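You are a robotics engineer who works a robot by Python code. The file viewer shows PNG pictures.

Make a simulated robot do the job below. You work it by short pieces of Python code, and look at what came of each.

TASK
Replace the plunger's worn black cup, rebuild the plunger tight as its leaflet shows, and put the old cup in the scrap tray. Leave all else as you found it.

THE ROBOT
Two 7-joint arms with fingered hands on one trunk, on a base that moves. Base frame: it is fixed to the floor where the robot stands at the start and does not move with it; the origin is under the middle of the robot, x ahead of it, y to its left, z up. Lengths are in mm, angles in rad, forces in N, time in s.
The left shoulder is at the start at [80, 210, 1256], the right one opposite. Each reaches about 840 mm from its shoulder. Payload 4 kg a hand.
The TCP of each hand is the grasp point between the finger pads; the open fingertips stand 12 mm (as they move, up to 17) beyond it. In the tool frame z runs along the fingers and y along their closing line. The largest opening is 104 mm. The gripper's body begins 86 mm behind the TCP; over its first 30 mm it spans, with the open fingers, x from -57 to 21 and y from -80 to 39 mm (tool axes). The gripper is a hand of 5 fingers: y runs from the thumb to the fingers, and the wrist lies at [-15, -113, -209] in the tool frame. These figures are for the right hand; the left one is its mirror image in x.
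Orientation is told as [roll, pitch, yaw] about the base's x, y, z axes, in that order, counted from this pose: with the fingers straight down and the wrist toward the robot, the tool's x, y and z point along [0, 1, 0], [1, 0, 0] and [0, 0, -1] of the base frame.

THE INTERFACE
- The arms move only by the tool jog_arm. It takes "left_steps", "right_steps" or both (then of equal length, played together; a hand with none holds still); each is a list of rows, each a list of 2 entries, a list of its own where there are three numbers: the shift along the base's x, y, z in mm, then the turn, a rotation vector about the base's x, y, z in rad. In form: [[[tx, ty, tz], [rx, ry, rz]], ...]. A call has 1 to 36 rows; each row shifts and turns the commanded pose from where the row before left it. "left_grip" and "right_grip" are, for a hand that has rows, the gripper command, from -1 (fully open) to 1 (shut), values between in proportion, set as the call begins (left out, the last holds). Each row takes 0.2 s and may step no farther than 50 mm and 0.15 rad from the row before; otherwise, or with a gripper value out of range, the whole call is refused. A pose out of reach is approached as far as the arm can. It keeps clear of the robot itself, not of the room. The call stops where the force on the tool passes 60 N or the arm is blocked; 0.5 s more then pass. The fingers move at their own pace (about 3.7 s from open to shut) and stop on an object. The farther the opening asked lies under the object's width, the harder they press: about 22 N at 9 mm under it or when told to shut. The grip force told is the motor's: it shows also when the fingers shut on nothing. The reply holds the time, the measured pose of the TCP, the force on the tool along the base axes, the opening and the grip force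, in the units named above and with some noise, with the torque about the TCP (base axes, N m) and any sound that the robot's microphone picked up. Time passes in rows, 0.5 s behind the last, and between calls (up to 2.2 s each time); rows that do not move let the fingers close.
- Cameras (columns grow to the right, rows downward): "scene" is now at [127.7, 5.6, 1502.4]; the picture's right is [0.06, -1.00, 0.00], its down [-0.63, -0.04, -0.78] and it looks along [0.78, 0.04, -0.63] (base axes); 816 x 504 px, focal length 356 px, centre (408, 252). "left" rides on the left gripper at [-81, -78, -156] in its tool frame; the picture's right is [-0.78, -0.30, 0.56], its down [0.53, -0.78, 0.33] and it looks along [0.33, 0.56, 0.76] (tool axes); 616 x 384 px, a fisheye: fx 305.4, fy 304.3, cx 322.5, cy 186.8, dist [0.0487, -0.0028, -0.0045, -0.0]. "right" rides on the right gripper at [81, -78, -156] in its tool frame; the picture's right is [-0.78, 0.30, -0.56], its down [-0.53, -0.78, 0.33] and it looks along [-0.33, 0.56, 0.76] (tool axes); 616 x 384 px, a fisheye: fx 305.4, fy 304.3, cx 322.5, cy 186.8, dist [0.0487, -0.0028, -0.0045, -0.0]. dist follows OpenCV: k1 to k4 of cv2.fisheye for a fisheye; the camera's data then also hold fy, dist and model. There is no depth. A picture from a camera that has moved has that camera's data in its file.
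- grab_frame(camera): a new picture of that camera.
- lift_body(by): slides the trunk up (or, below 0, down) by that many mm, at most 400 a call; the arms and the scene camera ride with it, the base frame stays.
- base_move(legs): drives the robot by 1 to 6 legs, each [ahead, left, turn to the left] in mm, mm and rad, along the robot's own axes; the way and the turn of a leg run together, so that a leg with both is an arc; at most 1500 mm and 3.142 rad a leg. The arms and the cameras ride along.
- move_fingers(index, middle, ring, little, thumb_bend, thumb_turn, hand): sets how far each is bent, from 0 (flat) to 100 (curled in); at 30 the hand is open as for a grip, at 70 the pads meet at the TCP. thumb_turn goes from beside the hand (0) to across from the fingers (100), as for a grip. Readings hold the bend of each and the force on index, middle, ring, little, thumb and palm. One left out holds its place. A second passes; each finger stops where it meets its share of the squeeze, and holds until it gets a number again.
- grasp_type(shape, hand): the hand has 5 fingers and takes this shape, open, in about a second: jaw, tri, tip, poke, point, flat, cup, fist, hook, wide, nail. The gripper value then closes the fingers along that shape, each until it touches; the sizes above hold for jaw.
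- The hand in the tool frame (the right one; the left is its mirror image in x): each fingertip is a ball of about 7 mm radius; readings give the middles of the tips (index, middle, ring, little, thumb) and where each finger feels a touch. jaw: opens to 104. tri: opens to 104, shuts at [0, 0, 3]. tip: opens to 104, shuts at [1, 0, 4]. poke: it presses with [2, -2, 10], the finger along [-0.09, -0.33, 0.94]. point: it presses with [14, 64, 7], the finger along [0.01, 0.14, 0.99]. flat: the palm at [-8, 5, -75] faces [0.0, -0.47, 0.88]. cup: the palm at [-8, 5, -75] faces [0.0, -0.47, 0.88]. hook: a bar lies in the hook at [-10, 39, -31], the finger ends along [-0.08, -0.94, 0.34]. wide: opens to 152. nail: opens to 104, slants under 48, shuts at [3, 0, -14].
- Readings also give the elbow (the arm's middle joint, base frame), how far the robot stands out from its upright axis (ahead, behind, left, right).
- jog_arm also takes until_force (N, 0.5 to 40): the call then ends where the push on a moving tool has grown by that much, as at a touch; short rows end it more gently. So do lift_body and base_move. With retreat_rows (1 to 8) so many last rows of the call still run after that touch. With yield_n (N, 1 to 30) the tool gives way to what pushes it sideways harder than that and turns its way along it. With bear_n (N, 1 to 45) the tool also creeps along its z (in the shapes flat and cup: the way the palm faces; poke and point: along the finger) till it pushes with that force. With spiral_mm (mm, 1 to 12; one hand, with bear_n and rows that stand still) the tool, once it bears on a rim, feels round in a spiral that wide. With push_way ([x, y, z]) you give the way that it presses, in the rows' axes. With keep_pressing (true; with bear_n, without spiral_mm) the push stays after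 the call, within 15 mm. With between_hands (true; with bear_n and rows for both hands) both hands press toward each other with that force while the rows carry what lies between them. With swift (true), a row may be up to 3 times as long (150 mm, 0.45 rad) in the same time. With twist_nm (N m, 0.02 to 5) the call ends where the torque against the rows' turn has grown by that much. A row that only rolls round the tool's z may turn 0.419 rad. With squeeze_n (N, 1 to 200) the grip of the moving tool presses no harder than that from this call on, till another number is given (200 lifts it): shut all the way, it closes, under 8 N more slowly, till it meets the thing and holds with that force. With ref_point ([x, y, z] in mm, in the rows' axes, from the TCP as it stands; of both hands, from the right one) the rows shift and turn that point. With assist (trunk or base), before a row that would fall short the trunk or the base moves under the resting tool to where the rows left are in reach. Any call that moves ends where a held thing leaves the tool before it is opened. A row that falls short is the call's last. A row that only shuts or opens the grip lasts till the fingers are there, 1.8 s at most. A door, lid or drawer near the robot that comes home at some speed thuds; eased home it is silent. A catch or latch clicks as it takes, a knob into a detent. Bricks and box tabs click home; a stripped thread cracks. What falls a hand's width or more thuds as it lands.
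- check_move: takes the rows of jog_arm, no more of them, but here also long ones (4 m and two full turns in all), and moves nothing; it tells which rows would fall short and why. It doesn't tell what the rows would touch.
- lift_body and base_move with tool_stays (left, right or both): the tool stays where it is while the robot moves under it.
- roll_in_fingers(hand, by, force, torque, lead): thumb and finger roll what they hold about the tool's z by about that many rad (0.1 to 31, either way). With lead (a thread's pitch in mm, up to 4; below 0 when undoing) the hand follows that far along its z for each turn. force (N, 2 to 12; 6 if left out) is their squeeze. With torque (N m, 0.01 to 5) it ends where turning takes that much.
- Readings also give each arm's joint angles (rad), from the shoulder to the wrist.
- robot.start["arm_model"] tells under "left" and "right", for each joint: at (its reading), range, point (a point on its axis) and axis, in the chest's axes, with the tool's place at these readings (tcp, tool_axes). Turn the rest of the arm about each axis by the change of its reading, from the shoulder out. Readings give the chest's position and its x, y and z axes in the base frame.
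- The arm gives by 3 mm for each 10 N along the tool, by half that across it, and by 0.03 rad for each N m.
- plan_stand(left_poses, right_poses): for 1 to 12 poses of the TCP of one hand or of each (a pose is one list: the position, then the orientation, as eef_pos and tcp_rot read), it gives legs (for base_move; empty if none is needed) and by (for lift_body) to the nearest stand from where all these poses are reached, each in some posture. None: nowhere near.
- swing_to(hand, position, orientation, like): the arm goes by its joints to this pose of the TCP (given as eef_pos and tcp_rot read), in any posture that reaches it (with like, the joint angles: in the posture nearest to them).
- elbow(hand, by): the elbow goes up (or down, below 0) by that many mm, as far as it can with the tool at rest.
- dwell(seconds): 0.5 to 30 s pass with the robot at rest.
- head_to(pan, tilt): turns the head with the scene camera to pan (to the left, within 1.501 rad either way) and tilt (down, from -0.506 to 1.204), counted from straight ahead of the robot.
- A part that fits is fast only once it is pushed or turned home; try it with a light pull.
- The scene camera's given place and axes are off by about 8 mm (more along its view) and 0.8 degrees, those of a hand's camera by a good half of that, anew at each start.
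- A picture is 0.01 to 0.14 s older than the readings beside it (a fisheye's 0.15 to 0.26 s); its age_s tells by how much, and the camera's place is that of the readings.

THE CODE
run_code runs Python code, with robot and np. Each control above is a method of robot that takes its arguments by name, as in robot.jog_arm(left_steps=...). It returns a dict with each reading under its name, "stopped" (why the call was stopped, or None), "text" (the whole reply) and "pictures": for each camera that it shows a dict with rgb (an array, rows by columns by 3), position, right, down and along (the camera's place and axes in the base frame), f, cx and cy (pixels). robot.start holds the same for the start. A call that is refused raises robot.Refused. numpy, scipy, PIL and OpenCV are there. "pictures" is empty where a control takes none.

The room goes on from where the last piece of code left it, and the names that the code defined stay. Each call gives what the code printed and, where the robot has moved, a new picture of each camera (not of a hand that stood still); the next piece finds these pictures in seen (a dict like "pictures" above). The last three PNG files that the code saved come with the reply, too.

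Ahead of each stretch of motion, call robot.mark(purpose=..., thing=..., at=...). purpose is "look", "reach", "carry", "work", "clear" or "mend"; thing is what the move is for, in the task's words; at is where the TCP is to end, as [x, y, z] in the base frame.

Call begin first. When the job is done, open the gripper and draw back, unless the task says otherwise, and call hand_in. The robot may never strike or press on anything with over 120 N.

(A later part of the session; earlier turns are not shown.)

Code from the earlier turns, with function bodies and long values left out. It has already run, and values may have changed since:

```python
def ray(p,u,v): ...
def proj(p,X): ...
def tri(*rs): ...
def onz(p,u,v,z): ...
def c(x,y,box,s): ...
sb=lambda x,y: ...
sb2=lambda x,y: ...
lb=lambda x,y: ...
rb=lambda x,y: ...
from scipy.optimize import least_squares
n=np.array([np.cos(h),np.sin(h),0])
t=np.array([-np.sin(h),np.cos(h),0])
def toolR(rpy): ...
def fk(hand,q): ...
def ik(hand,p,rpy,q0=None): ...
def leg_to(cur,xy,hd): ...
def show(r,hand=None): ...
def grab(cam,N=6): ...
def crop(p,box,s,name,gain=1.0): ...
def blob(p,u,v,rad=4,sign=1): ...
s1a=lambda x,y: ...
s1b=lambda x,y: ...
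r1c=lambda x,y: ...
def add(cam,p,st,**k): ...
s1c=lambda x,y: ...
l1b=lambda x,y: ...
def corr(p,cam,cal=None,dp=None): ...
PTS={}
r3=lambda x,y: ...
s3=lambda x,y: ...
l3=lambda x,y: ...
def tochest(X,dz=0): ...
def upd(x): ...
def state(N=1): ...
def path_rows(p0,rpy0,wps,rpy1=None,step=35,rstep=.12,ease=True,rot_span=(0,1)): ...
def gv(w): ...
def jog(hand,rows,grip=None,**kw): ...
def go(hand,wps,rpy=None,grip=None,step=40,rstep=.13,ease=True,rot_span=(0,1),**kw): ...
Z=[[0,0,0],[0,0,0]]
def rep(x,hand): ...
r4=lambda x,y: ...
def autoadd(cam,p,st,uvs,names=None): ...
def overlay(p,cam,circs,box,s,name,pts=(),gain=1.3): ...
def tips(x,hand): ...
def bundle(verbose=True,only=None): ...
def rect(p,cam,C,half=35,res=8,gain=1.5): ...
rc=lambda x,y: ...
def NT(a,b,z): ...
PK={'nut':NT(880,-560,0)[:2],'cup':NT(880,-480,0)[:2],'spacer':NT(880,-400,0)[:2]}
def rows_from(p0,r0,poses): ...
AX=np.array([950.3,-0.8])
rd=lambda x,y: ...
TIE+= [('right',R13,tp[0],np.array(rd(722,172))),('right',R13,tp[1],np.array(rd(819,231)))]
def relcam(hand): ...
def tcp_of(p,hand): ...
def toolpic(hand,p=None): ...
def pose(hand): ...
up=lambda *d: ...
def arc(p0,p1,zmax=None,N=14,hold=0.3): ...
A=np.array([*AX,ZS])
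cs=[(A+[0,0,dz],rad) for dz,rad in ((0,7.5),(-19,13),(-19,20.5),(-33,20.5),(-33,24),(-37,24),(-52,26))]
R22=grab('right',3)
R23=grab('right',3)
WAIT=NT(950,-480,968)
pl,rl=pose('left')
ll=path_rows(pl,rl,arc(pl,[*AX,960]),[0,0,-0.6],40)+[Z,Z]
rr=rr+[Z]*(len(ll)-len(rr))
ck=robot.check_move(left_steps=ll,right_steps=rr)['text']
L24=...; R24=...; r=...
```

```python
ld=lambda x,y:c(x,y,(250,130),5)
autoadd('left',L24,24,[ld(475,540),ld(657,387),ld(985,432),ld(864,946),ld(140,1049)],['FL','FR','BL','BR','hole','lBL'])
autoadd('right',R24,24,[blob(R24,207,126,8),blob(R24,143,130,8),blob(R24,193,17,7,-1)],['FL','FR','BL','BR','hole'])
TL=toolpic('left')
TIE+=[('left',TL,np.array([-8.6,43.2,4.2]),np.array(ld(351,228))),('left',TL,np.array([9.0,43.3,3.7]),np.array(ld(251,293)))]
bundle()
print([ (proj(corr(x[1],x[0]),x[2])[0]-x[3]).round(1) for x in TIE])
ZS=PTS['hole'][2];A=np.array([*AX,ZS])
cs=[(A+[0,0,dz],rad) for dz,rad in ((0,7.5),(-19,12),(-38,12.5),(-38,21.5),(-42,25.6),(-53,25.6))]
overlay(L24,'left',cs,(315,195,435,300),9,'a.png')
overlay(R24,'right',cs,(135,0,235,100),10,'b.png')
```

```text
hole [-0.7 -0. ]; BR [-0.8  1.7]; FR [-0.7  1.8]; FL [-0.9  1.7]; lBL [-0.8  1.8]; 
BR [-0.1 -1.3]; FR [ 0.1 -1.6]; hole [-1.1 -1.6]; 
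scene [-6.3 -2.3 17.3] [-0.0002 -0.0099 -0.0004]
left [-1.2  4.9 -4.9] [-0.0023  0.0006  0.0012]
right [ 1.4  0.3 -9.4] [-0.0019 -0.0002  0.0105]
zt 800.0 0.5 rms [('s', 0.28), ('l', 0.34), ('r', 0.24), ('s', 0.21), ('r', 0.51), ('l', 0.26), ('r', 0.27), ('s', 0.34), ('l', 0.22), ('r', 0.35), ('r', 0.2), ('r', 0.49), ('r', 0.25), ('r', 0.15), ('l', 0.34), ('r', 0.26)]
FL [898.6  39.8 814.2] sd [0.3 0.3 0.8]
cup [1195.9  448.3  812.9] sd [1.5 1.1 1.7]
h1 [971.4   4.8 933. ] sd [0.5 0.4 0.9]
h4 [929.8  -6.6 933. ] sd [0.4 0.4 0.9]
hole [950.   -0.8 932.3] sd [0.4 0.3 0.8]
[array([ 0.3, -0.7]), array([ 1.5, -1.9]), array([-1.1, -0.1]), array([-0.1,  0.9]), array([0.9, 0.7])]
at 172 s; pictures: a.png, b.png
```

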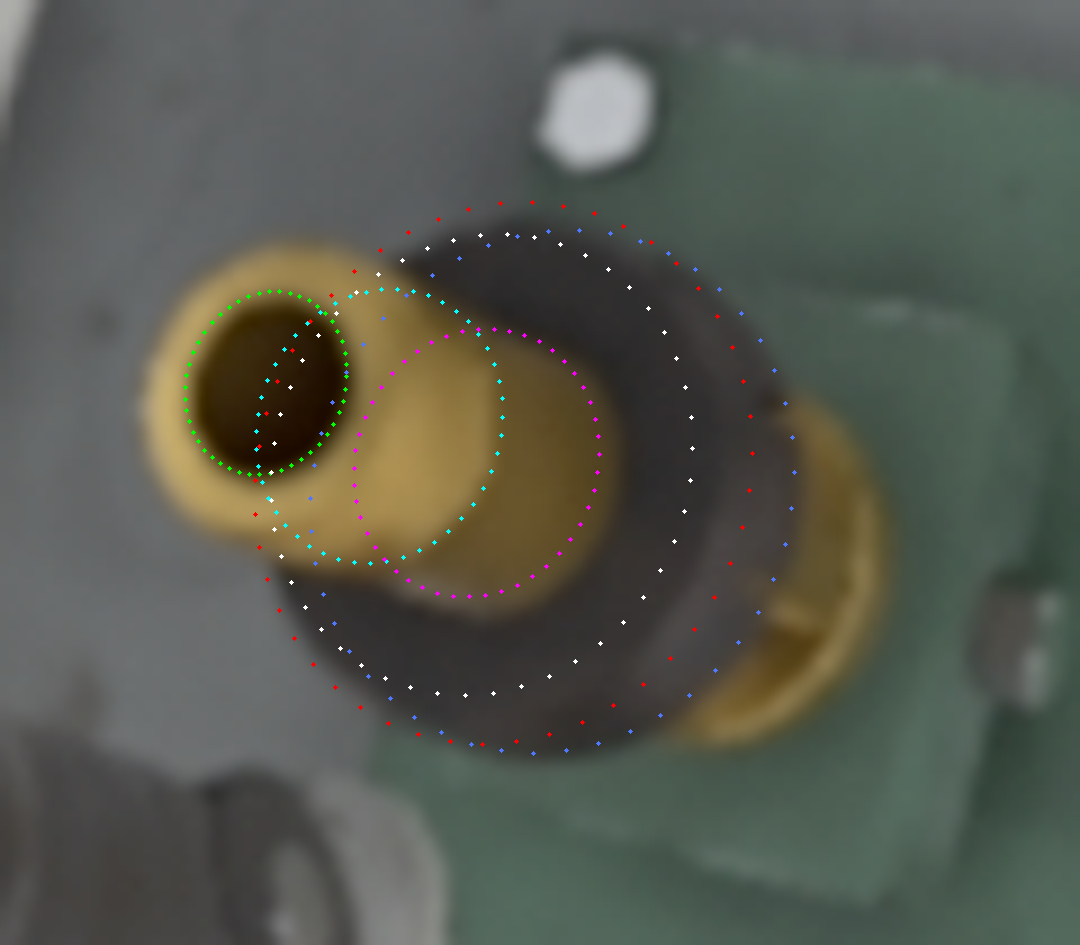

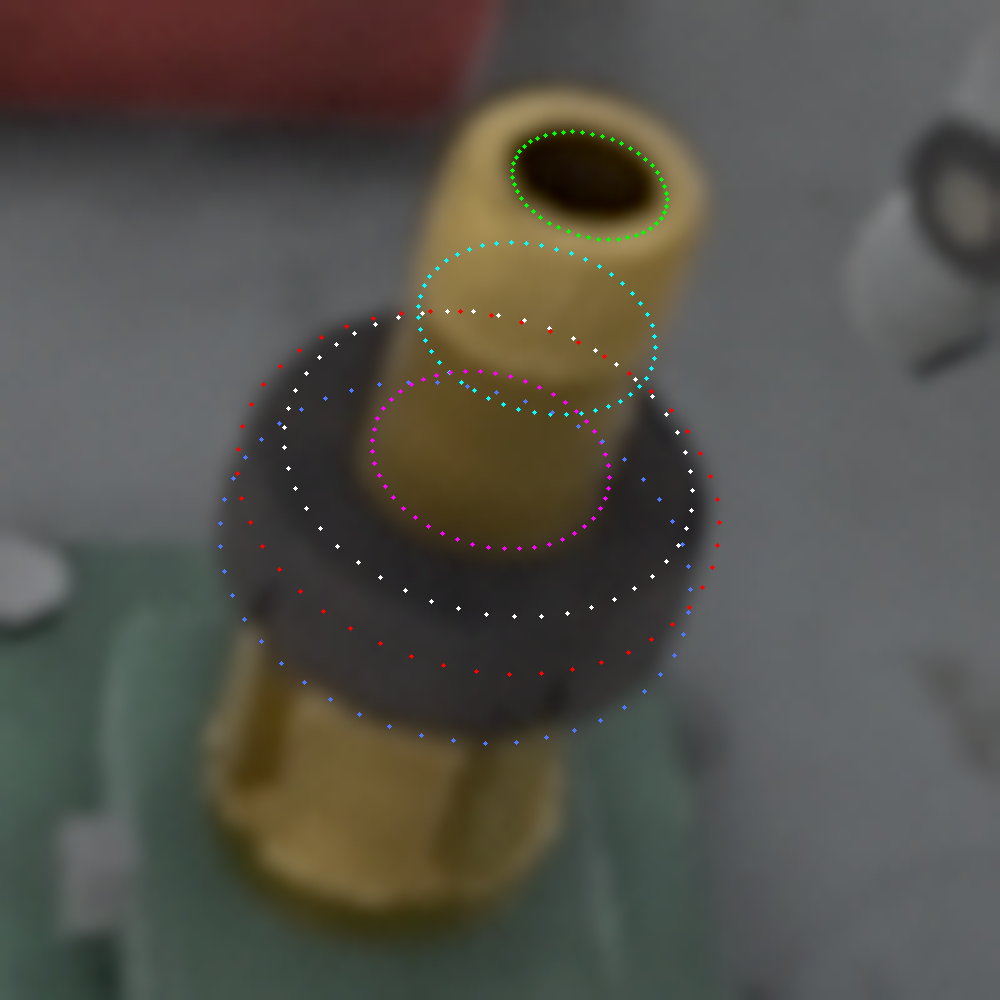

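```python
AX=np.array([950.0,-0.8]);A=np.array([*AX,ZS])
r=go('left',[[*AX,935],[*AX,888]],[0,0,-0.6],step=22);print(pose('left'));show(r,'left')
p,_=pose('left');d=np.r_[AX,888]-p
r=jog('left',[[d.tolist() if np.linalg.norm(d)>1.2 else [0,0,0],[0,0,0]],Z],grip=1,squeeze_n=15)
if r['left_finger_force']<12: r=jog('left',[Z],grip=1,squeeze_n=15)
rep(r,'left');print(pose('left'))
cs=[(A+[0,0,dz],rad) for dz,rad in ((0,7.5),(-40,12.5),(-40,21.5),(-43,25.3),(-53,25.3))]
L25=grab('left',3);overlay(L25,'left',cs,(250,150,420,320),6,'a.png',tips(r,'left')[[0,1,4]])
R25=grab('right',3);crop(R25,(125,0,245,110),8,'b.png',1.4)
```

```text
(array([951.47451726,  -0.74984671, 887.66579556]), array([-0.00504171,  0.00041333, -0.60453381]))
{'stopped': None, 'time_s': 173.2, 'left_eef_pos': [950.1, -1.2, 888.3], 'left_tcp_rot': [-0.005, 0.0, -0.606], 'left_contact_force': [0.5, 0.2, 0.2], 'left_torque': [-0.03, 0.0, -0.01], 'left_grip_width': 71.6, 'left_finger_force': 0.0, 'left_finger forces': [0.0, 0.0, 0.0, 0.0, 0.1, 0.0]}
time_s: 174.9
left_eef_pos: [948.5, -2.7, 889.3]
left_tcp_rot: [-0.005, 0.0, -0.606]
left_contact_force: [-0.8, 0.8, 0.4]
left_mean force: [0.33, -0.05, 0.22]
left_torque: [-0.03, -0.01, 0.05]
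left_grip_width: 43.4
left_finger_force: 15.2
left_bend: [54.0, 53.0, 97.0, 98.0, 53.0, 100.0]
left_finger forces: [5.7, 6.4, 0.0, 0.0, 12.0, 0.1]
left_fingertips: [[-9.4, 28.0, 3.7], [8.4, 28.4, 4.4], [25.1, -6.9, -57.9], [36.8, -9.3, -63.7], [0.3, -31.1, 3.1]]
left_touch: [[-7.1, 23.4, 3.8], [6.9, 23.5, 4.8], -, -, [-0.3, -24.0, 2.6]]
left_joint angles: [-0.344, 0.271, -0.435, 1.728, 0.166, -1.325, -0.061]
left joints allow a turn about the tool's z of: [3.142, -3.316]
chest position: [552.4, -10.9, 1258.4]

(array([950.05334736,  -1.47050871, 889.10077252]), array([-0.00316299,  0.00054241, -0.60508474]))
at 175 s; pictures: scene, left, a.png, b.png
```

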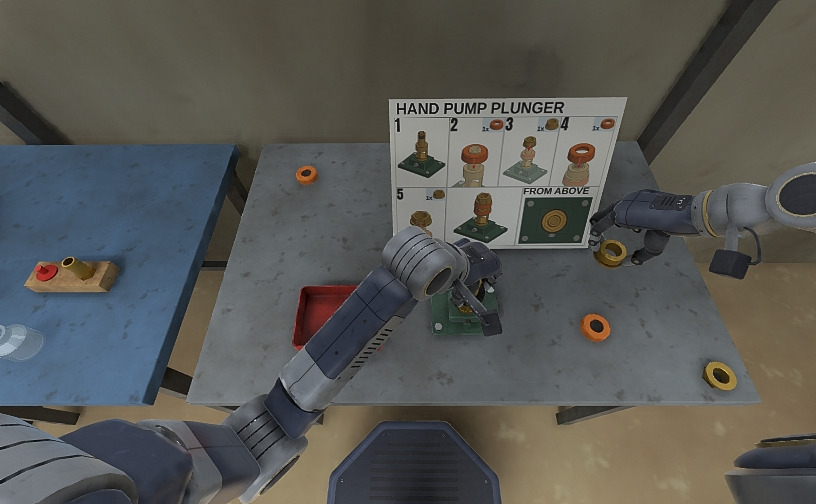

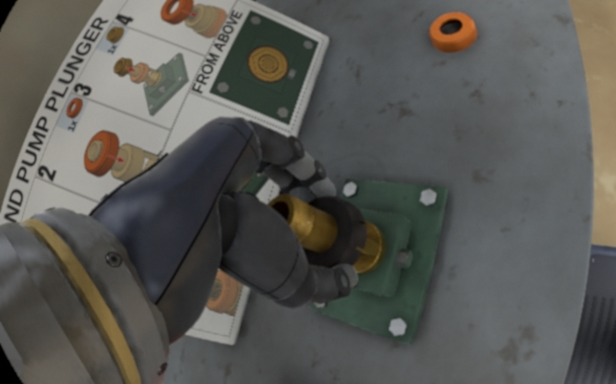

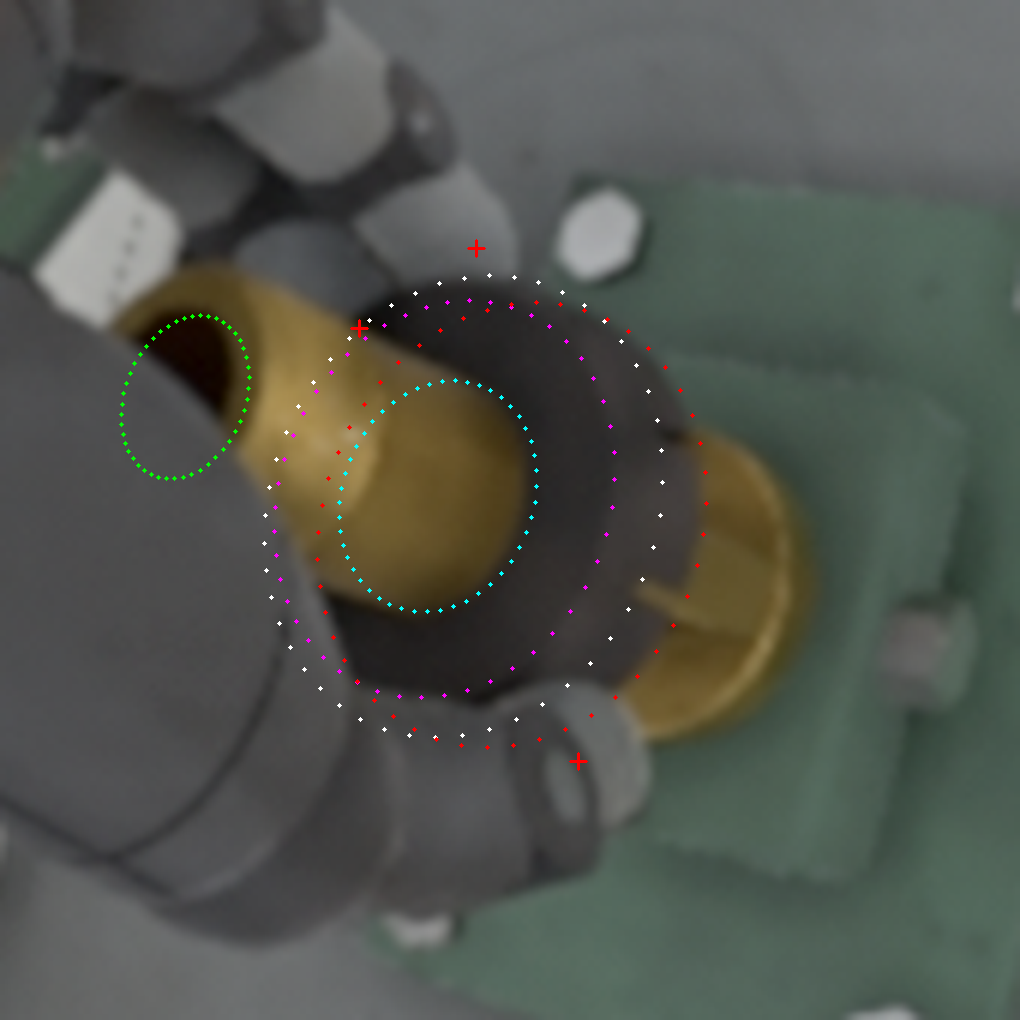

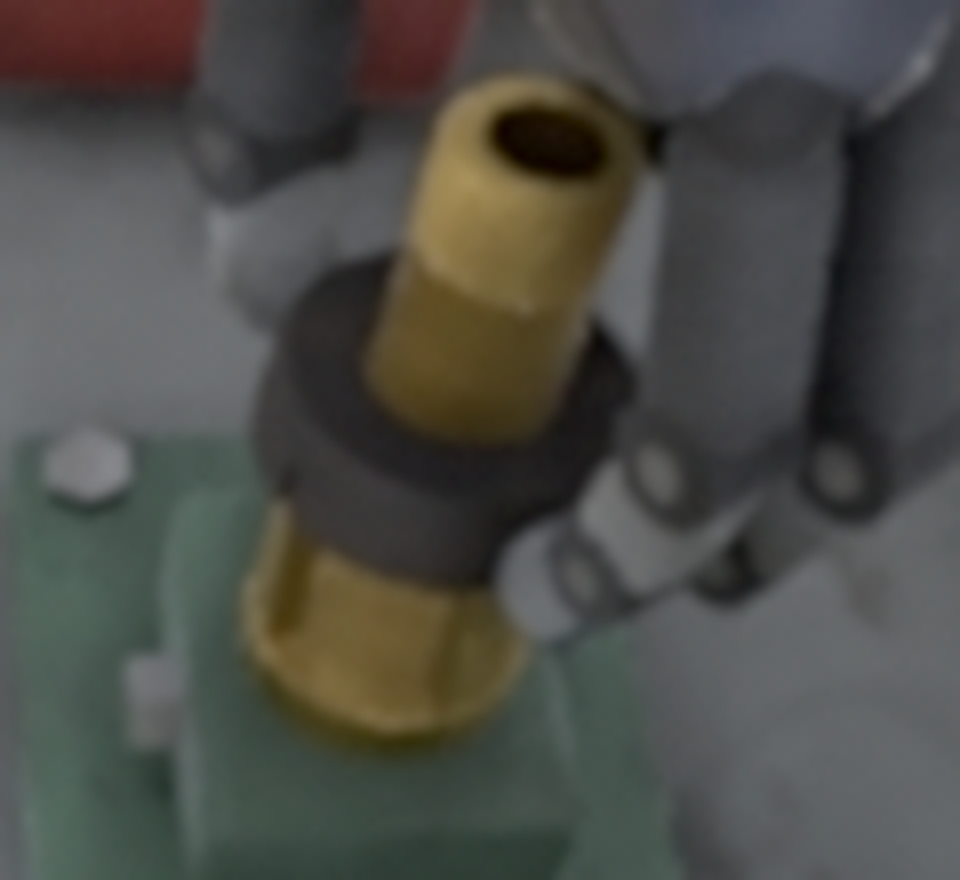

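```python
TRAY=np.mean([PTS[k] for k in ('trBL','trBR','trFL','trFR')],0);print(TRAY,TRAY@n,TRAY@t)
robot.mark(purpose='carry',thing="worn black cup",at=[*TRAY[:2].round(),815])
r=jog('left',up(2,4,*[5]*13),until_force=8);rep(r,'left');print(pose('left'))
L26=grab('left',3);crop(L26,(250,150,440,320),6,'a.png',1.4)
R26=grab('right',3);crop(R26,(125,0,245,110),8,'b.png',1.4)
```

```text
[860.90989191 220.69843997 840.77865773] 888.512285682674 -20.48320254027549
time_s: 178.4
left_eef_pos: [950.3, -1.9, 960.3]
left_tcp_rot: [-0.005, -0.001, -0.606]
left_contact_force: [-0.6, -0.9, -0.1]
left_torque: [-0.03, 0.0, 0.01]
left_grip_width: 41.5
left_finger_force: 15.2
left_bend: [55.0, 54.0, 100.0, 100.0, 55.0, 100.0]
left_finger forces: [6.7, 7.3, 0.0, 0.0, 14.5, 0.0]
left_fingertips: [[-8.9, 27.3, 3.9], [9.7, 28.2, 4.0], [24.8, -5.1, -64.8], [36.6, -4.6, -71.5], [0.3, -31.1, 3.1]]
left_touch: [[-6.6, 21.8, 4.2], [8.0, 23.8, 3.9], -, -, [1.4, -26.4, 2.2]]
left_joint angles: [-0.367, 0.415, -0.419, 1.833, 0.209, -1.557, 0.002]
left joints allow a turn about the tool's z of: [3.316, -3.316]
chest position: [552.5, -11.0, 1258.4]

(array([949.72537252,  -2.81779183, 961.77123171]), array([-0.00268629, -0.00230236, -0.60386651]))
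at 178 s; pictures: scene, left, a.png, b.png
```

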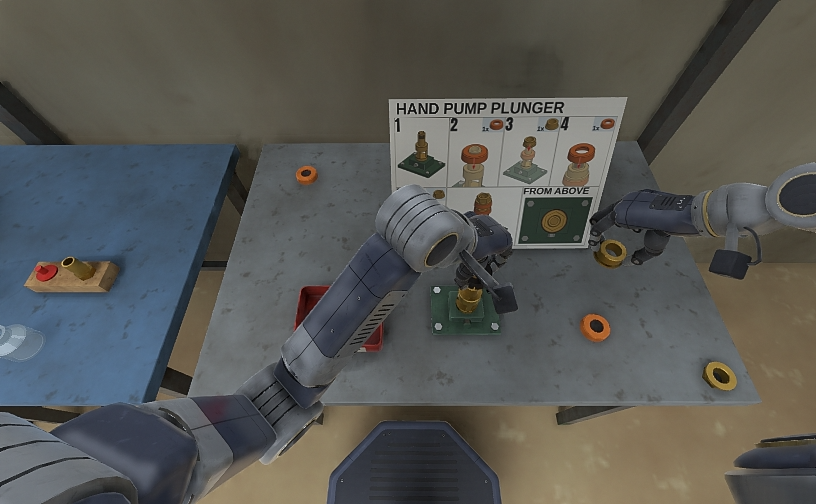

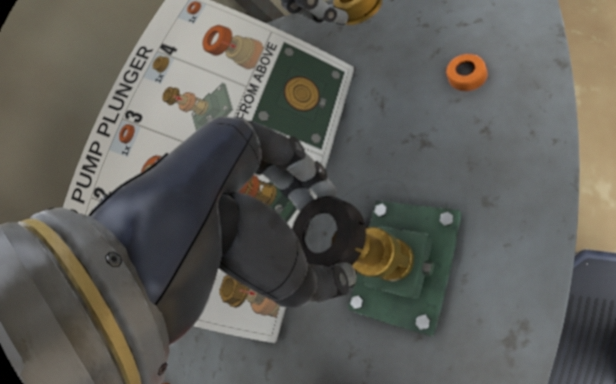

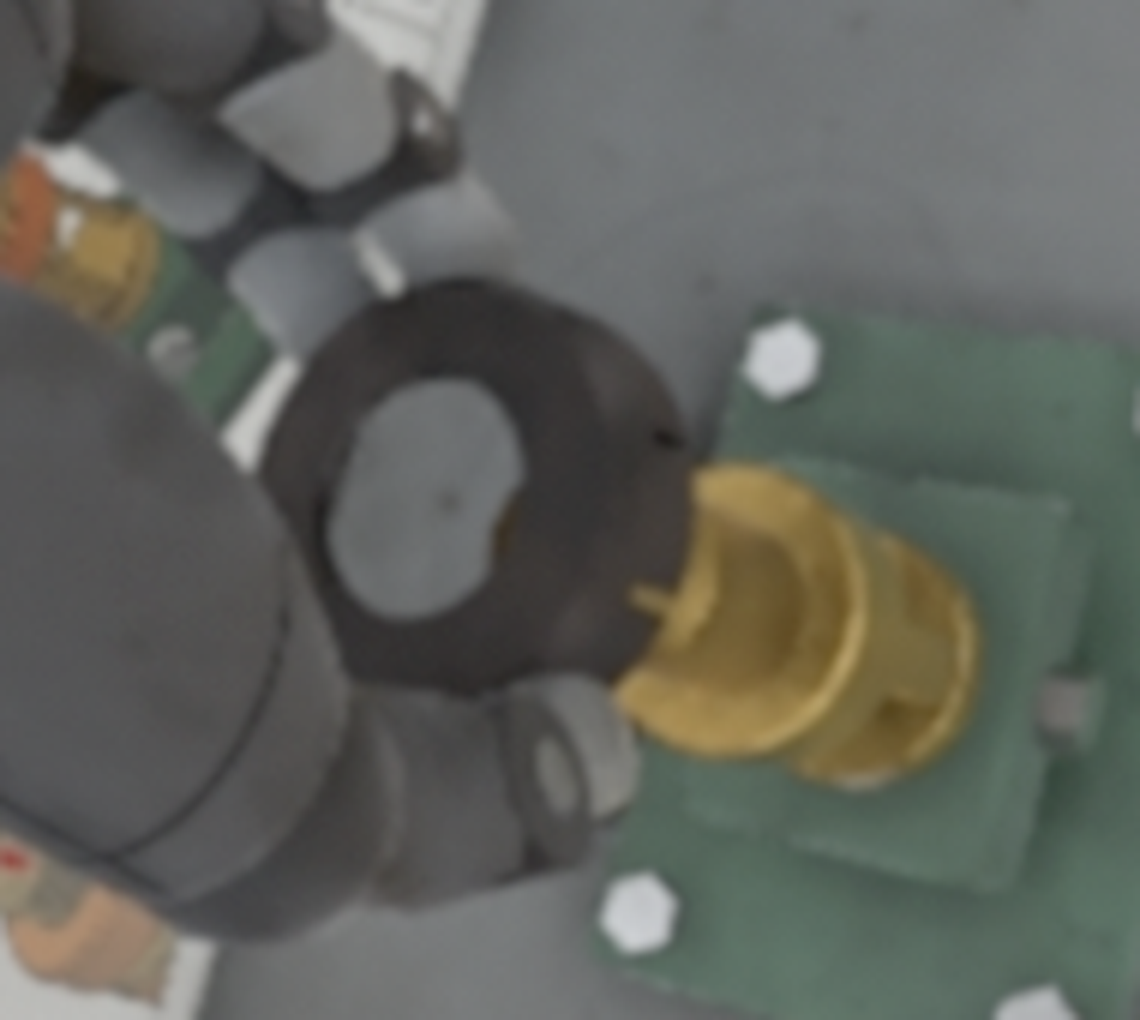

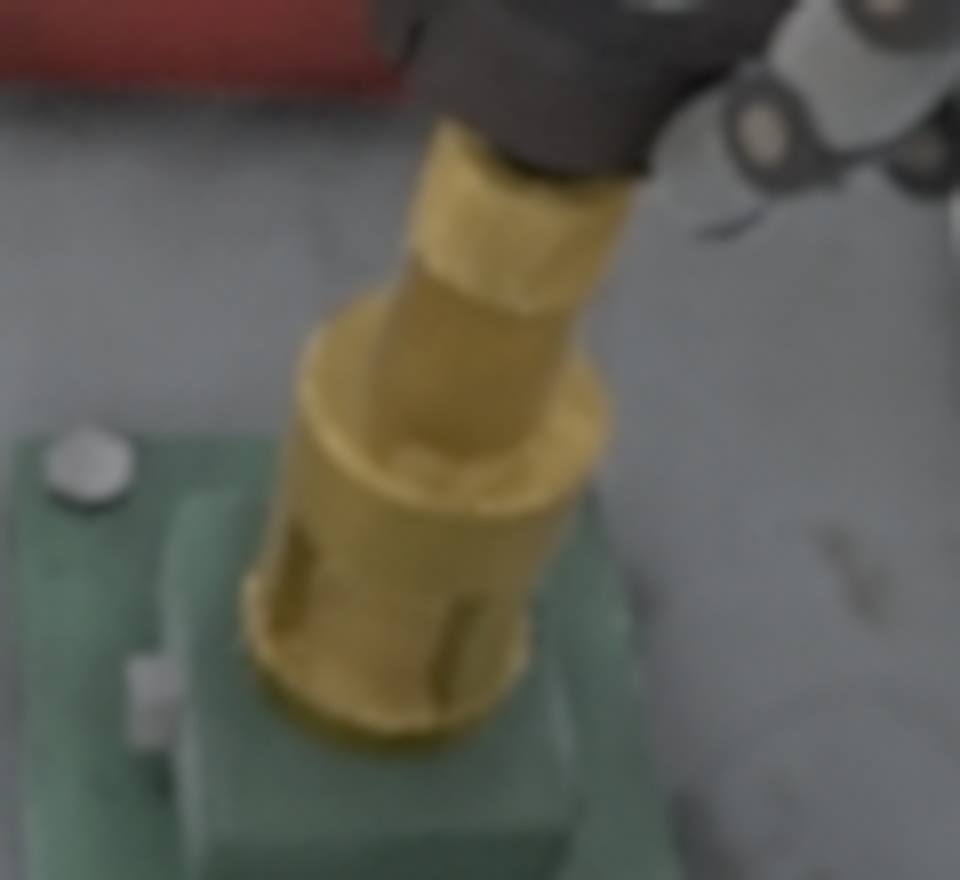

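```python
r=go('left',arc(pose('left')[0],[*TRAY[:2],828],965),[0,0,-0.5]);show(r,'left')
if not r['stopped']:
    r=jog('left',up(-4,-3,-2,-2,-2,-2,-2,-2),until_force=2.5);rep(r,'left');print(pose('left'))
```

```text
{'stopped': None, 'time_s': 181.0, 'left_eef_pos': [858.4, 222.5, 828.6], 'left_tcp_rot': [-0.004, 0.004, -0.498], 'left_contact_force': [-0.2, 0.6, 0.1], 'left_torque': [-0.02, 0.02, 0.04], 'left_grip_width': 41.4, 'left_finger_force': 14.7, 'left_finger forces': [6.6, 7.3, 0.0, 0.1, 14.6, 0.0]}
time_s: 182.8
left_eef_pos: [859.5, 220.3, 815.3]
left_tcp_rot: [-0.002, 0.002, -0.498]
left_contact_force: [-0.2, -0.3, 0.5]
left_torque: [-0.02, -0.03, 0.01]
left_grip_width: 41.4
left_finger_force: 15.4
left_bend: [55.0, 54.0, 100.0, 100.0, 55.0, 100.0]
left_finger forces: [7.1, 8.2, 0.0, 0.0, 14.6, 0.0]
left_fingertips: [[-8.8, 25.8, 3.7], [9.7, 28.2, 4.0], [24.8, -5.1, -64.8], [36.6, -4.6, -71.5], [0.3, -31.1, 3.1]]
left_touch: [[-7.4, 22.4, 4.5], [7.8, 24.4, 4.8], -, -, [1.8, -26.3, 3.6]]
left_joint angles: [0.147, -0.218, -0.038, 1.909, 0.497, -1.285, -0.923]
left joints allow a turn about the tool's z of: [3.665, -2.094]
chest position: [552.3, -12.3, 1258.9]
stopped in row 6 (left hand): the force on the tool changed by as much as was asked; the commanded pose now lies on the row's line, as far along as the tool got

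(array([861.53510575, 220.07126894, 816.8525671 ]), array([-0.00123925,  0.00312082, -0.49667877]))
at 183 s; pictures: scene, left
```

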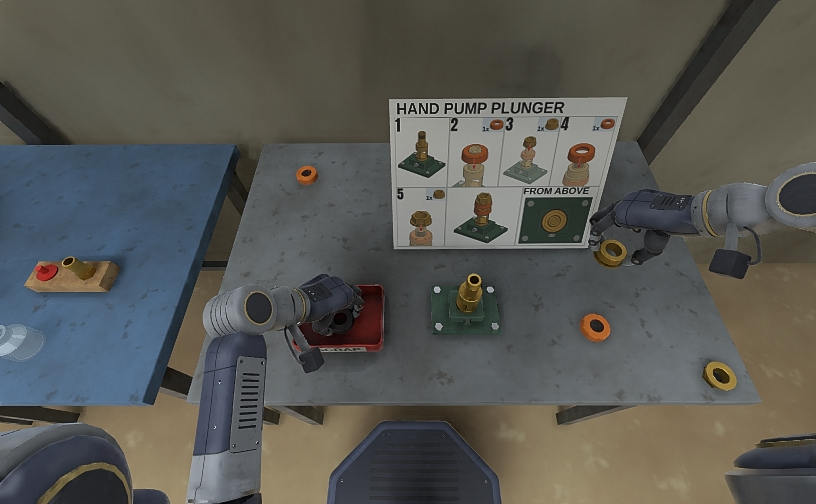

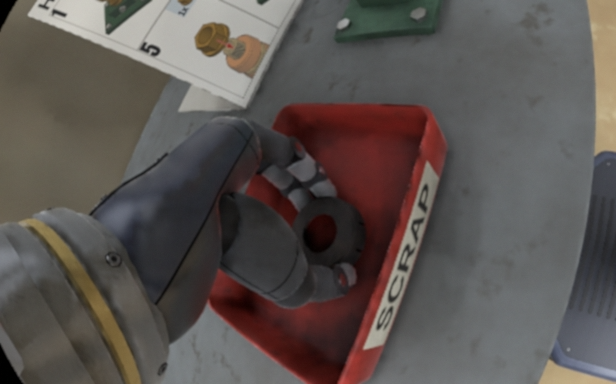

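```python
robot.mark(purpose='clear',thing="worn black cup",at=[*TRAY[:2].round(),880])
r=jog('left',[Z],grip=gv(68),squeeze_n=15);show(r,'left')
NC=PTS['cup'][:2].copy()
robot.mark(purpose='reach',thing="new cup",at=[*NC.round(),812])
p0,r0=pose('left')
rows=path_rows(p0,r0,[p0+[0,0,42]]+arc(p0+[0,0,42],[*NC,950],950),[0,0,0.27],45,rot_span=(0.15,1))
ck=robot.check_move(left_steps=rows)['text'];print(ck)
if ck.startswith('every row'):
    r=jog('left',rows);show(r,'left')
    r=upd(robot.lift_body(by=-90));print(r['text']);print(pose('left'))
    L27=grab('left',4);crop(L27,(290,170,440,320),7,'a.png',1.2)
```

```text
{'stopped': None, 'time_s': 184.2, 'left_eef_pos': [859.5, 220.3, 815.1], 'left_tcp_rot': [-0.003, 0.001, -0.497], 'left_contact_force': [0.8, 1.0, -0.1], 'left_torque': [0.02, -0.05, -0.01], 'left_grip_width': 71.7, 'left_finger_force': 0.0, 'left_finger forces': [0.0, 0.7, 0.1, 0.0, 0.0, 0.0]}
every row is in reach
left fingertips at the last pose, as now bent (base frame): [[1238.0, 452.0, 945.0], [1238.0, 470.0, 945.0], [1182.0, 472.0, 1005.0], [1178.0, 483.0, 1012.0], [1154.0, 439.0, 945.0]]
{'stopped': None, 'time_s': 187.6, 'left_eef_pos': [1194.4, 452.9, 948.2], 'left_tcp_rot': [-0.001, 0.001, 0.266], 'left_contact_force': [-0.2, 0.9, 0.0], 'left_torque': [-0.03, -0.03, 0.02], 'left_grip_width': 69.2, 'left_finger_force': 0.2, 'left_finger forces': [0.0, 0.0, 0.1, 0.2, 0.0, 0.0]}
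time_s: 189.2
left_eef_pos: [1195.4, 451.0, 859.2]
left_tcp_rot: [-0.002, -0.002, 0.264]
left_contact_force: [0.4, -0.2, -0.6]
left_torque: [-0.01, -0.02, 0.01]
left_grip_width: 69.2
left_finger_force: 0.1
left_shape: tri
left_bend: [44.0, 44.0, 95.0, 96.0, 43.0, 99.0]
left_finger forces: [0.0, 0.1, 0.0, 0.0, 0.0, 0.1]
left_fingertips: [[-9.1, 40.6, 3.7], [8.7, 40.5, 3.6], [25.3, -6.5, -55.8], [36.7, -8.3, -62.3], [0.0, -43.2, 2.6]]
left_joint angles: [0.138, 1.103, 0.019, 0.583, 0.094, -1.042, -0.178]
left_elbow: [807.0, 317.6, 1015.8]
right_eef_pos: [1046.1, -204.3, 875.8]
right_tcp_rot: [-0.004, -0.004, 1.098]
right_contact_force: [-0.4, 0.2, -1.3]
right_torque: [-0.01, -0.01, -0.01]
right_grip_width: 33.0
right_finger_force: 16.0
right_shape: tri
right_bend: [58.0, 59.0, 100.0, 100.0, 55.0, 100.0]
right_finger forces: [7.3, 8.5, 0.0, 0.0, 15.5, 0.1]
right_fingertips: [[8.1, 21.4, 4.6], [-8.9, 22.0, 3.5], [-25.7, -4.7, -65.6], [-36.7, -5.8, -70.2], [0.3, -26.2, 3.1]]
right_touch: [[6.8, 18.4, 4.2], [-6.8, 17.2, 2.9], -, -, [-0.9, -21.2, 3.7]]
right_joint angles: [1.51, 1.499, -1.815, 1.765, 1.888, -0.819, -0.766]
right_elbow: [766.0, -481.3, 1152.3]
trunk travel left (down, up): [-543.0, 297.0]
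robot x, y, heading: [547.0, -13.6, 0.275]
stands out: [817.0, 270.0, 334.0, 570.0]
chest position: [553.4, -10.2, 1167.9]
chest axes: [[0.9629, 0.2698, -0.0026], [-0.2698, 0.9629, 0.0008], [0.0027, -0.0001, 1.0]]
head pan, tilt: [0.0, 1.021]
(array([1196.27750148,  451.80405933,  858.20966556]), array([-0.00138314, -0.00289721,  0.26549217]))
at 189 s; pictures: scene, right, left, a.png
```

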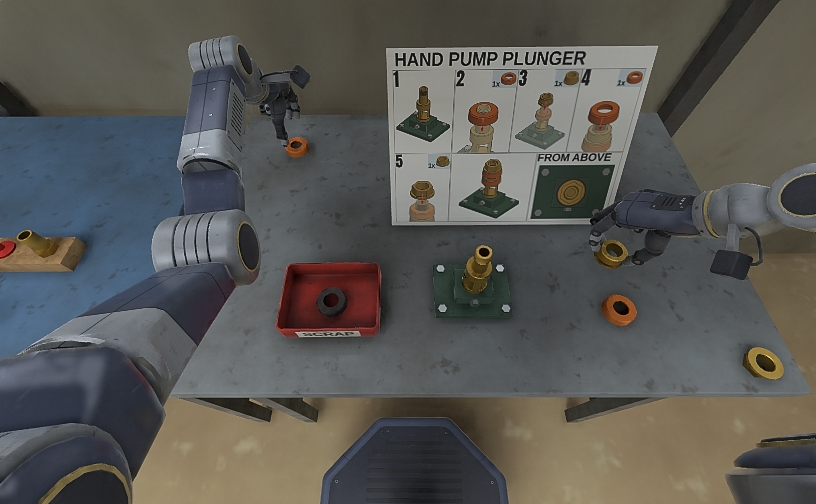

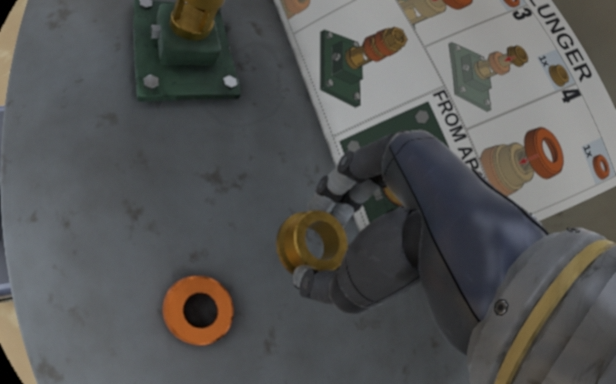

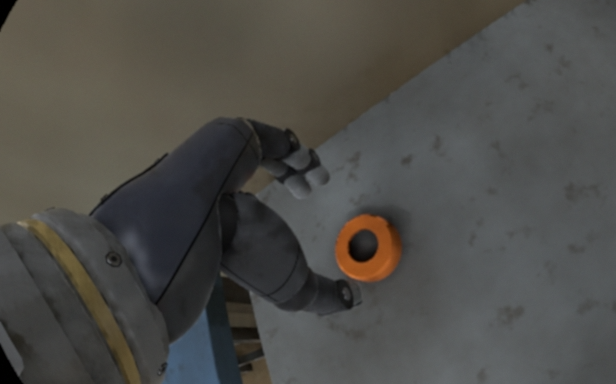

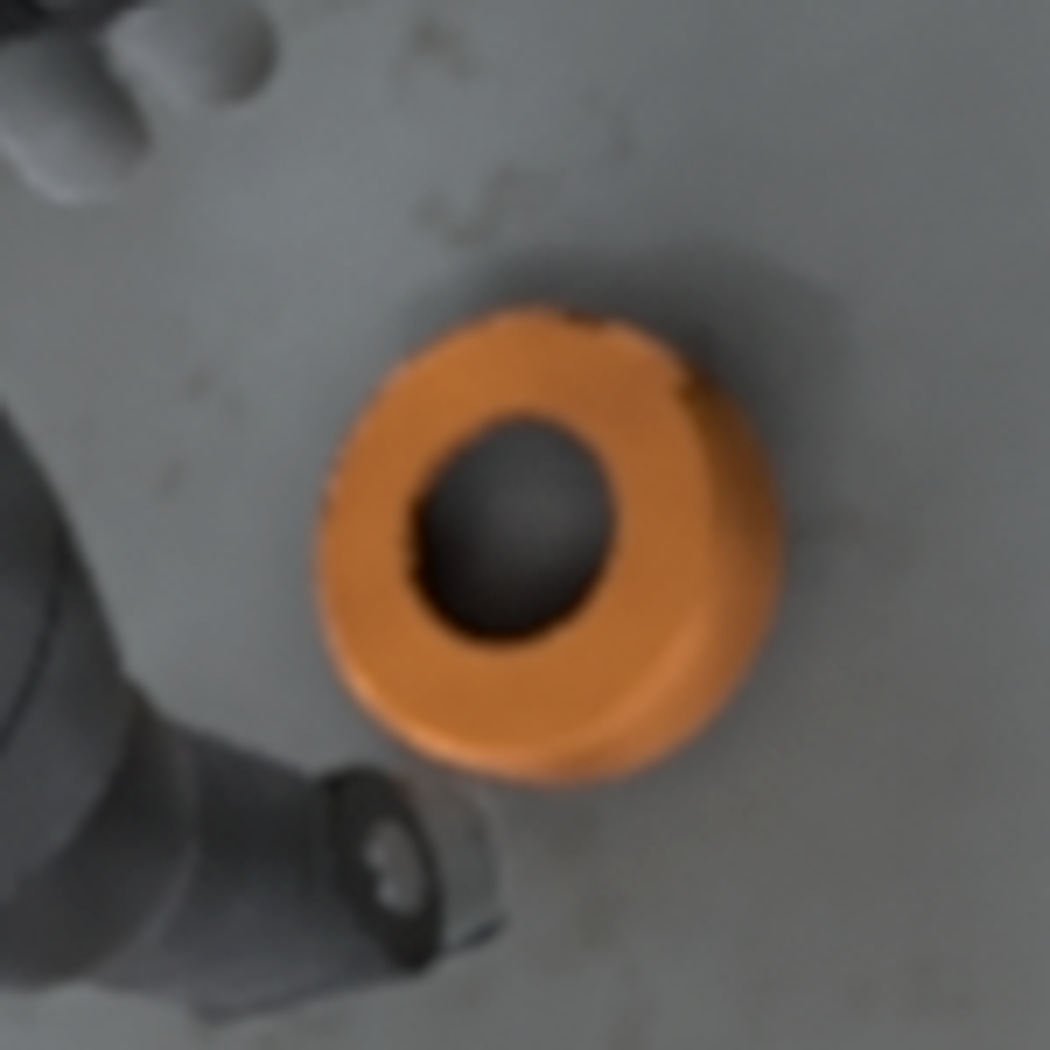

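```python
from scipy.ndimage import map_coordinates
def edge_pts(pc,img,C,r0,r1,sign,angs=None,axes=np.eye(3)):
    """strongest edge along radii in the plane through C; returns plane points"""
    out=[];rr=np.arange(r0,r1,.1)
    for a in (np.linspace(0,2*np.pi,48,endpoint=False) if angs is None else angs):
        d=axes[:,0]*np.cos(a)+axes[:,1]*np.sin(a);uv=proj(pc,np.array(C)+rr[:,None]*d)
        v=map_coordinates(img,[uv[:,1],uv[:,0]],order=3);g=np.gradient(np.convolve(v,np.ones(9)/9,'same'))*sign;g[:6]=g[-6:]=-9
        i=g.argmax();out.append([rr[i]*np.cos(a),rr[i]*np.sin(a),g[i]])
    return np.array(out)
def fit_circle(pc,img,C,r0,r1,sign=1,angs=None,axes=np.eye(3)):
    C=np.array(C,float)
    for it in range(3):
        E=edge_pts(pc,img,C,r0,r1,sign,angs,axes);E=E[E[:,2]>.3*np.median(E[:,2])]
        s=least_squares(lambda x:np.hypot(E[:,0]-x[0],E[:,1]-x[1])-x[2],[0,0,(r0+r1)/2],loss='cauchy',f_scale=.3)
        C=C+axes[:,:2]@s.x[:2]
    return C.round(2),round(s.x[2],2),round(float(np.median(abs(s.fun))),2)
org=lambda p:(p['rgb'][...,0].astype(float)-p['rgb'][...,1])
Lc=corr(L27,'left')
for z in (813,815):
    C0=onz(Lc,*c(512,530,(290,170),7),z);f_=fit_circle(Lc,org(L27),C0,9,17);print(f_)
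C=f_[0]
overlay(L27,'left',[(C,f_[1]),(C,22),(C-[0,0,3.5],25.6),(C-[0,0,15],25.6)],(320,200,420,300),10,'a.png')
print(fit_circle(Lc,org(L27),[*C[:2],800],22,30,-1,angs=np.radians(np.arange(160,320,5))))
R27=grab('right',3);Rc=corr(R27,'right');f2=fit_circle(Rc,org(R27),onz(Rc,200,310,815),9,17);print(f2)
crop(R27,(210,150,400,320),6,'b.png',1.3)
```

```text
(array([1195.06,  448.2 ,  813.  ]), np.float64(12.42), 0.15)
(array([1194.46,  447.28,  815.  ]), np.float64(12.3), 0.11)
(array([1194.25,  447.67,  800.  ]), np.float64(25.58), 0.13)
(array([ 980.28, -247.67,  815.  ]), np.float64(12.45), 0.14)
at 189 s; pictures: a.png, b.png
```

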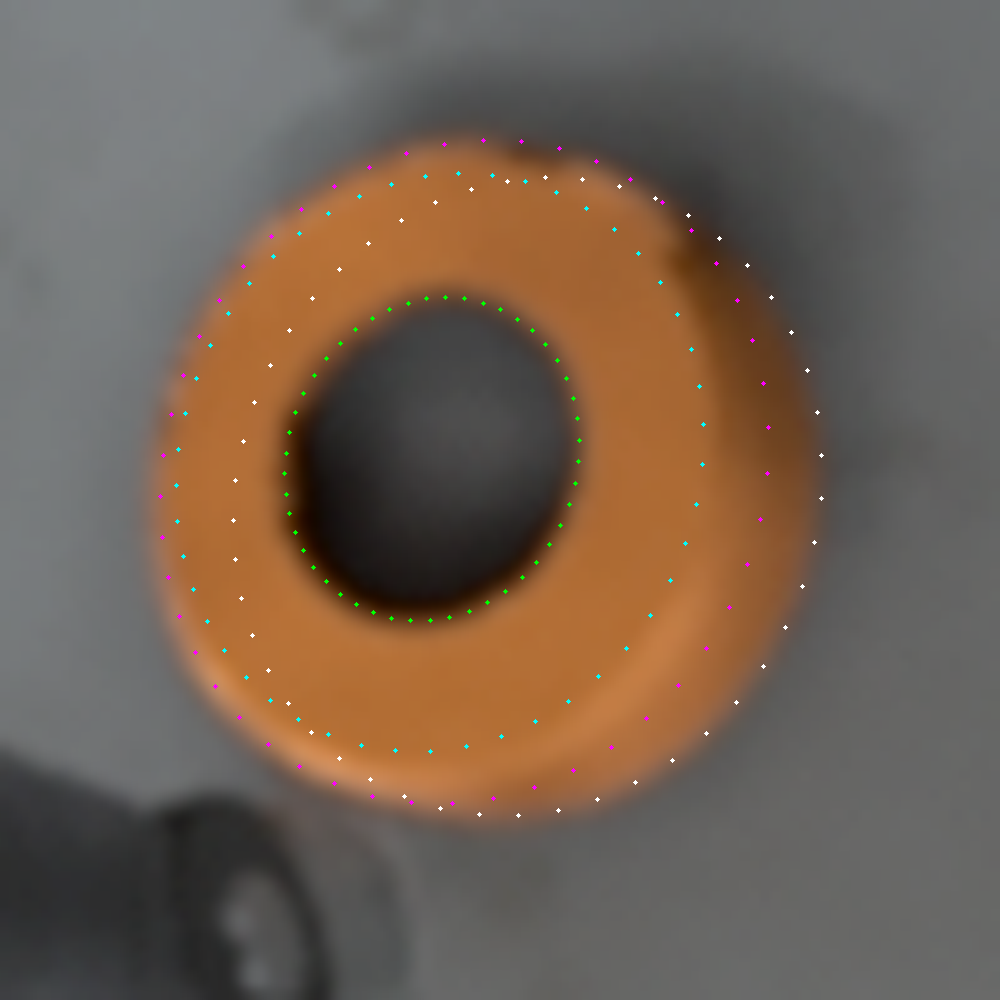

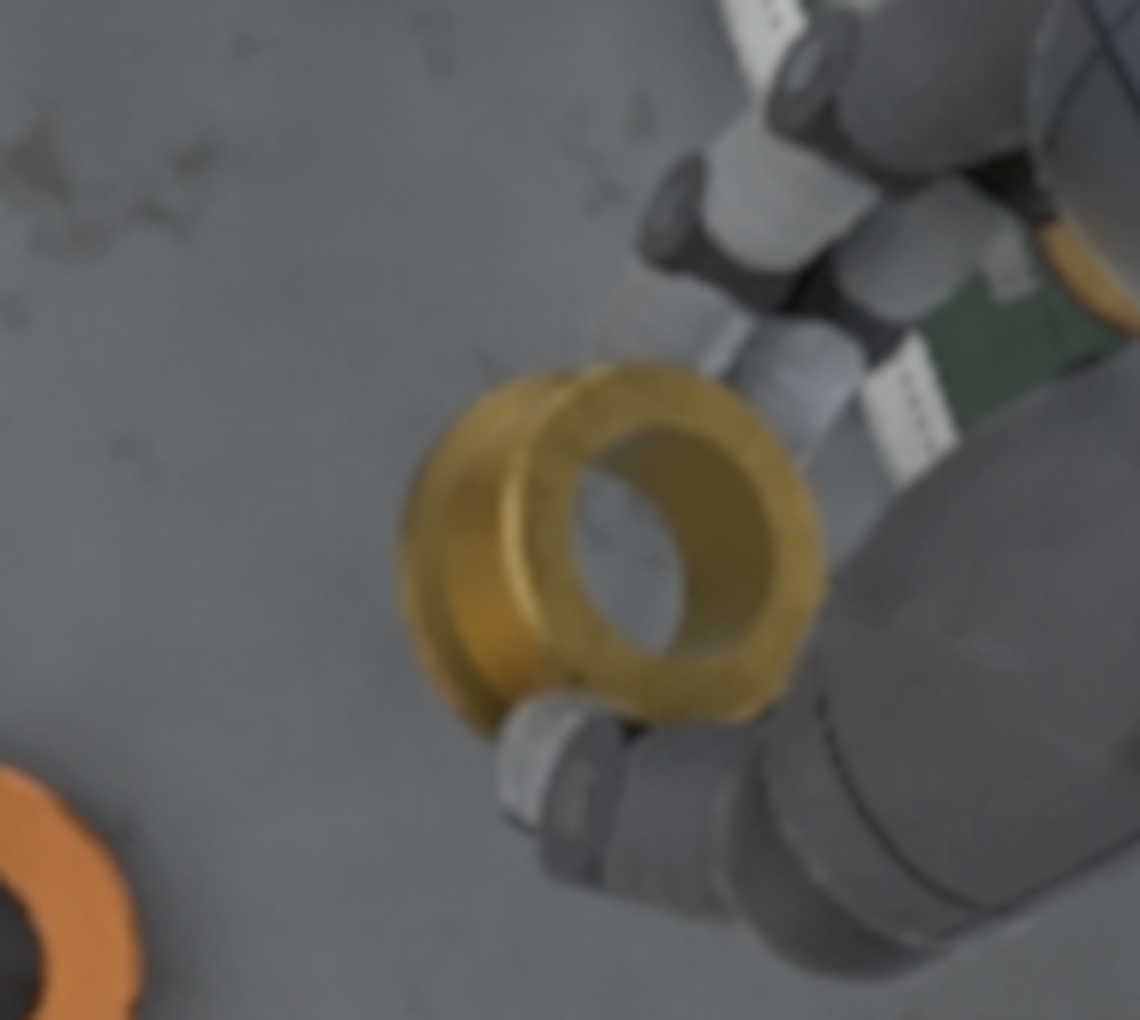

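```python
NC=np.array([1194.8,447.6]);PK['cup']=f2[0][:2]
r=go('left',[[*NC,835],[*NC,817]],[0,0,0.27],step=22);print(pose('left'))
p,_=pose('left');d=NC-p[:2]
r=jog('left',[[[*d,-2.5],[0,0,0]]]+up(*[(811-p[2]+2.5)/2]*2),until_force=2.5);show(r,'left');print(pose('left'))
r=jog('left',[Z],grip=1,squeeze_n=15)
if r['left_finger_force']<12: r=jog('left',[Z],grip=1,squeeze_n=15)
rep(r,'left');print(pose('left'))
L28=grab('left',4);crop(L28,(260,160,410,310),7,'a.png',1.2)
```

```text
(array([1194.58269065,  447.07698318,  816.30770688]), array([-0.00159136, -0.00046316,  0.27506146]))
{'stopped': None, 'time_s': 191.4, 'left_eef_pos': [1192.7, 447.8, 810.5], 'left_tcp_rot': [-0.001, -0.003, 0.274], 'left_contact_force': [0.8, -0.4, 1.4], 'left_torque': [0.0, -0.03, -0.02], 'left_grip_width': 69.2, 'left_finger_force': 0.0, 'left_finger forces': [0.1, 0.5, 0.0, 0.1, 0.0, 0.0]}
(array([1194.04308375,  448.45065486,  811.03259273]), array([-0.00083811, -0.00124137,  0.27532282]))
time_s: 193.3
left_eef_pos: [1192.4, 447.8, 810.7]
left_tcp_rot: [-0.001, -0.001, 0.274]
left_contact_force: [0.2, -0.8, 1.1]
left_mean force: [-0.1, -0.11, 1.29]
left_torque: [0.04, -0.07, 0.04]
left_grip_width: 41.6
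left_finger_force: 15.3
left_bend: [55.0, 55.0, 99.0, 100.0, 54.0, 100.0]
left_finger forces: [7.2, 6.4, 0.0, 0.0, 14.0, 0.0]
left_fingertips: [[-9.2, 27.2, 3.7], [9.3, 27.3, 4.2], [25.1, -7.7, -61.8], [35.4, -8.3, -67.6], [-0.4, -31.8, 3.1]]
left_touch: [[-8.2, 22.5, 5.0], [8.0, 22.8, 5.4], -, -, [0.1, -26.2, 3.0]]
left_joint angles: [0.131, 1.056, 0.019, 0.511, 0.091, -0.927, -0.173]
left joints allow a turn about the tool's z of: [0.349, -0.873]
chest position: [553.6, -10.4, 1167.8]

(array([1193.77802738,  448.50243336,  811.24358747]), array([-0.0009577 , -0.00025669,  0.27554511]))
at 193 s; pictures: scene, left, a.png
```

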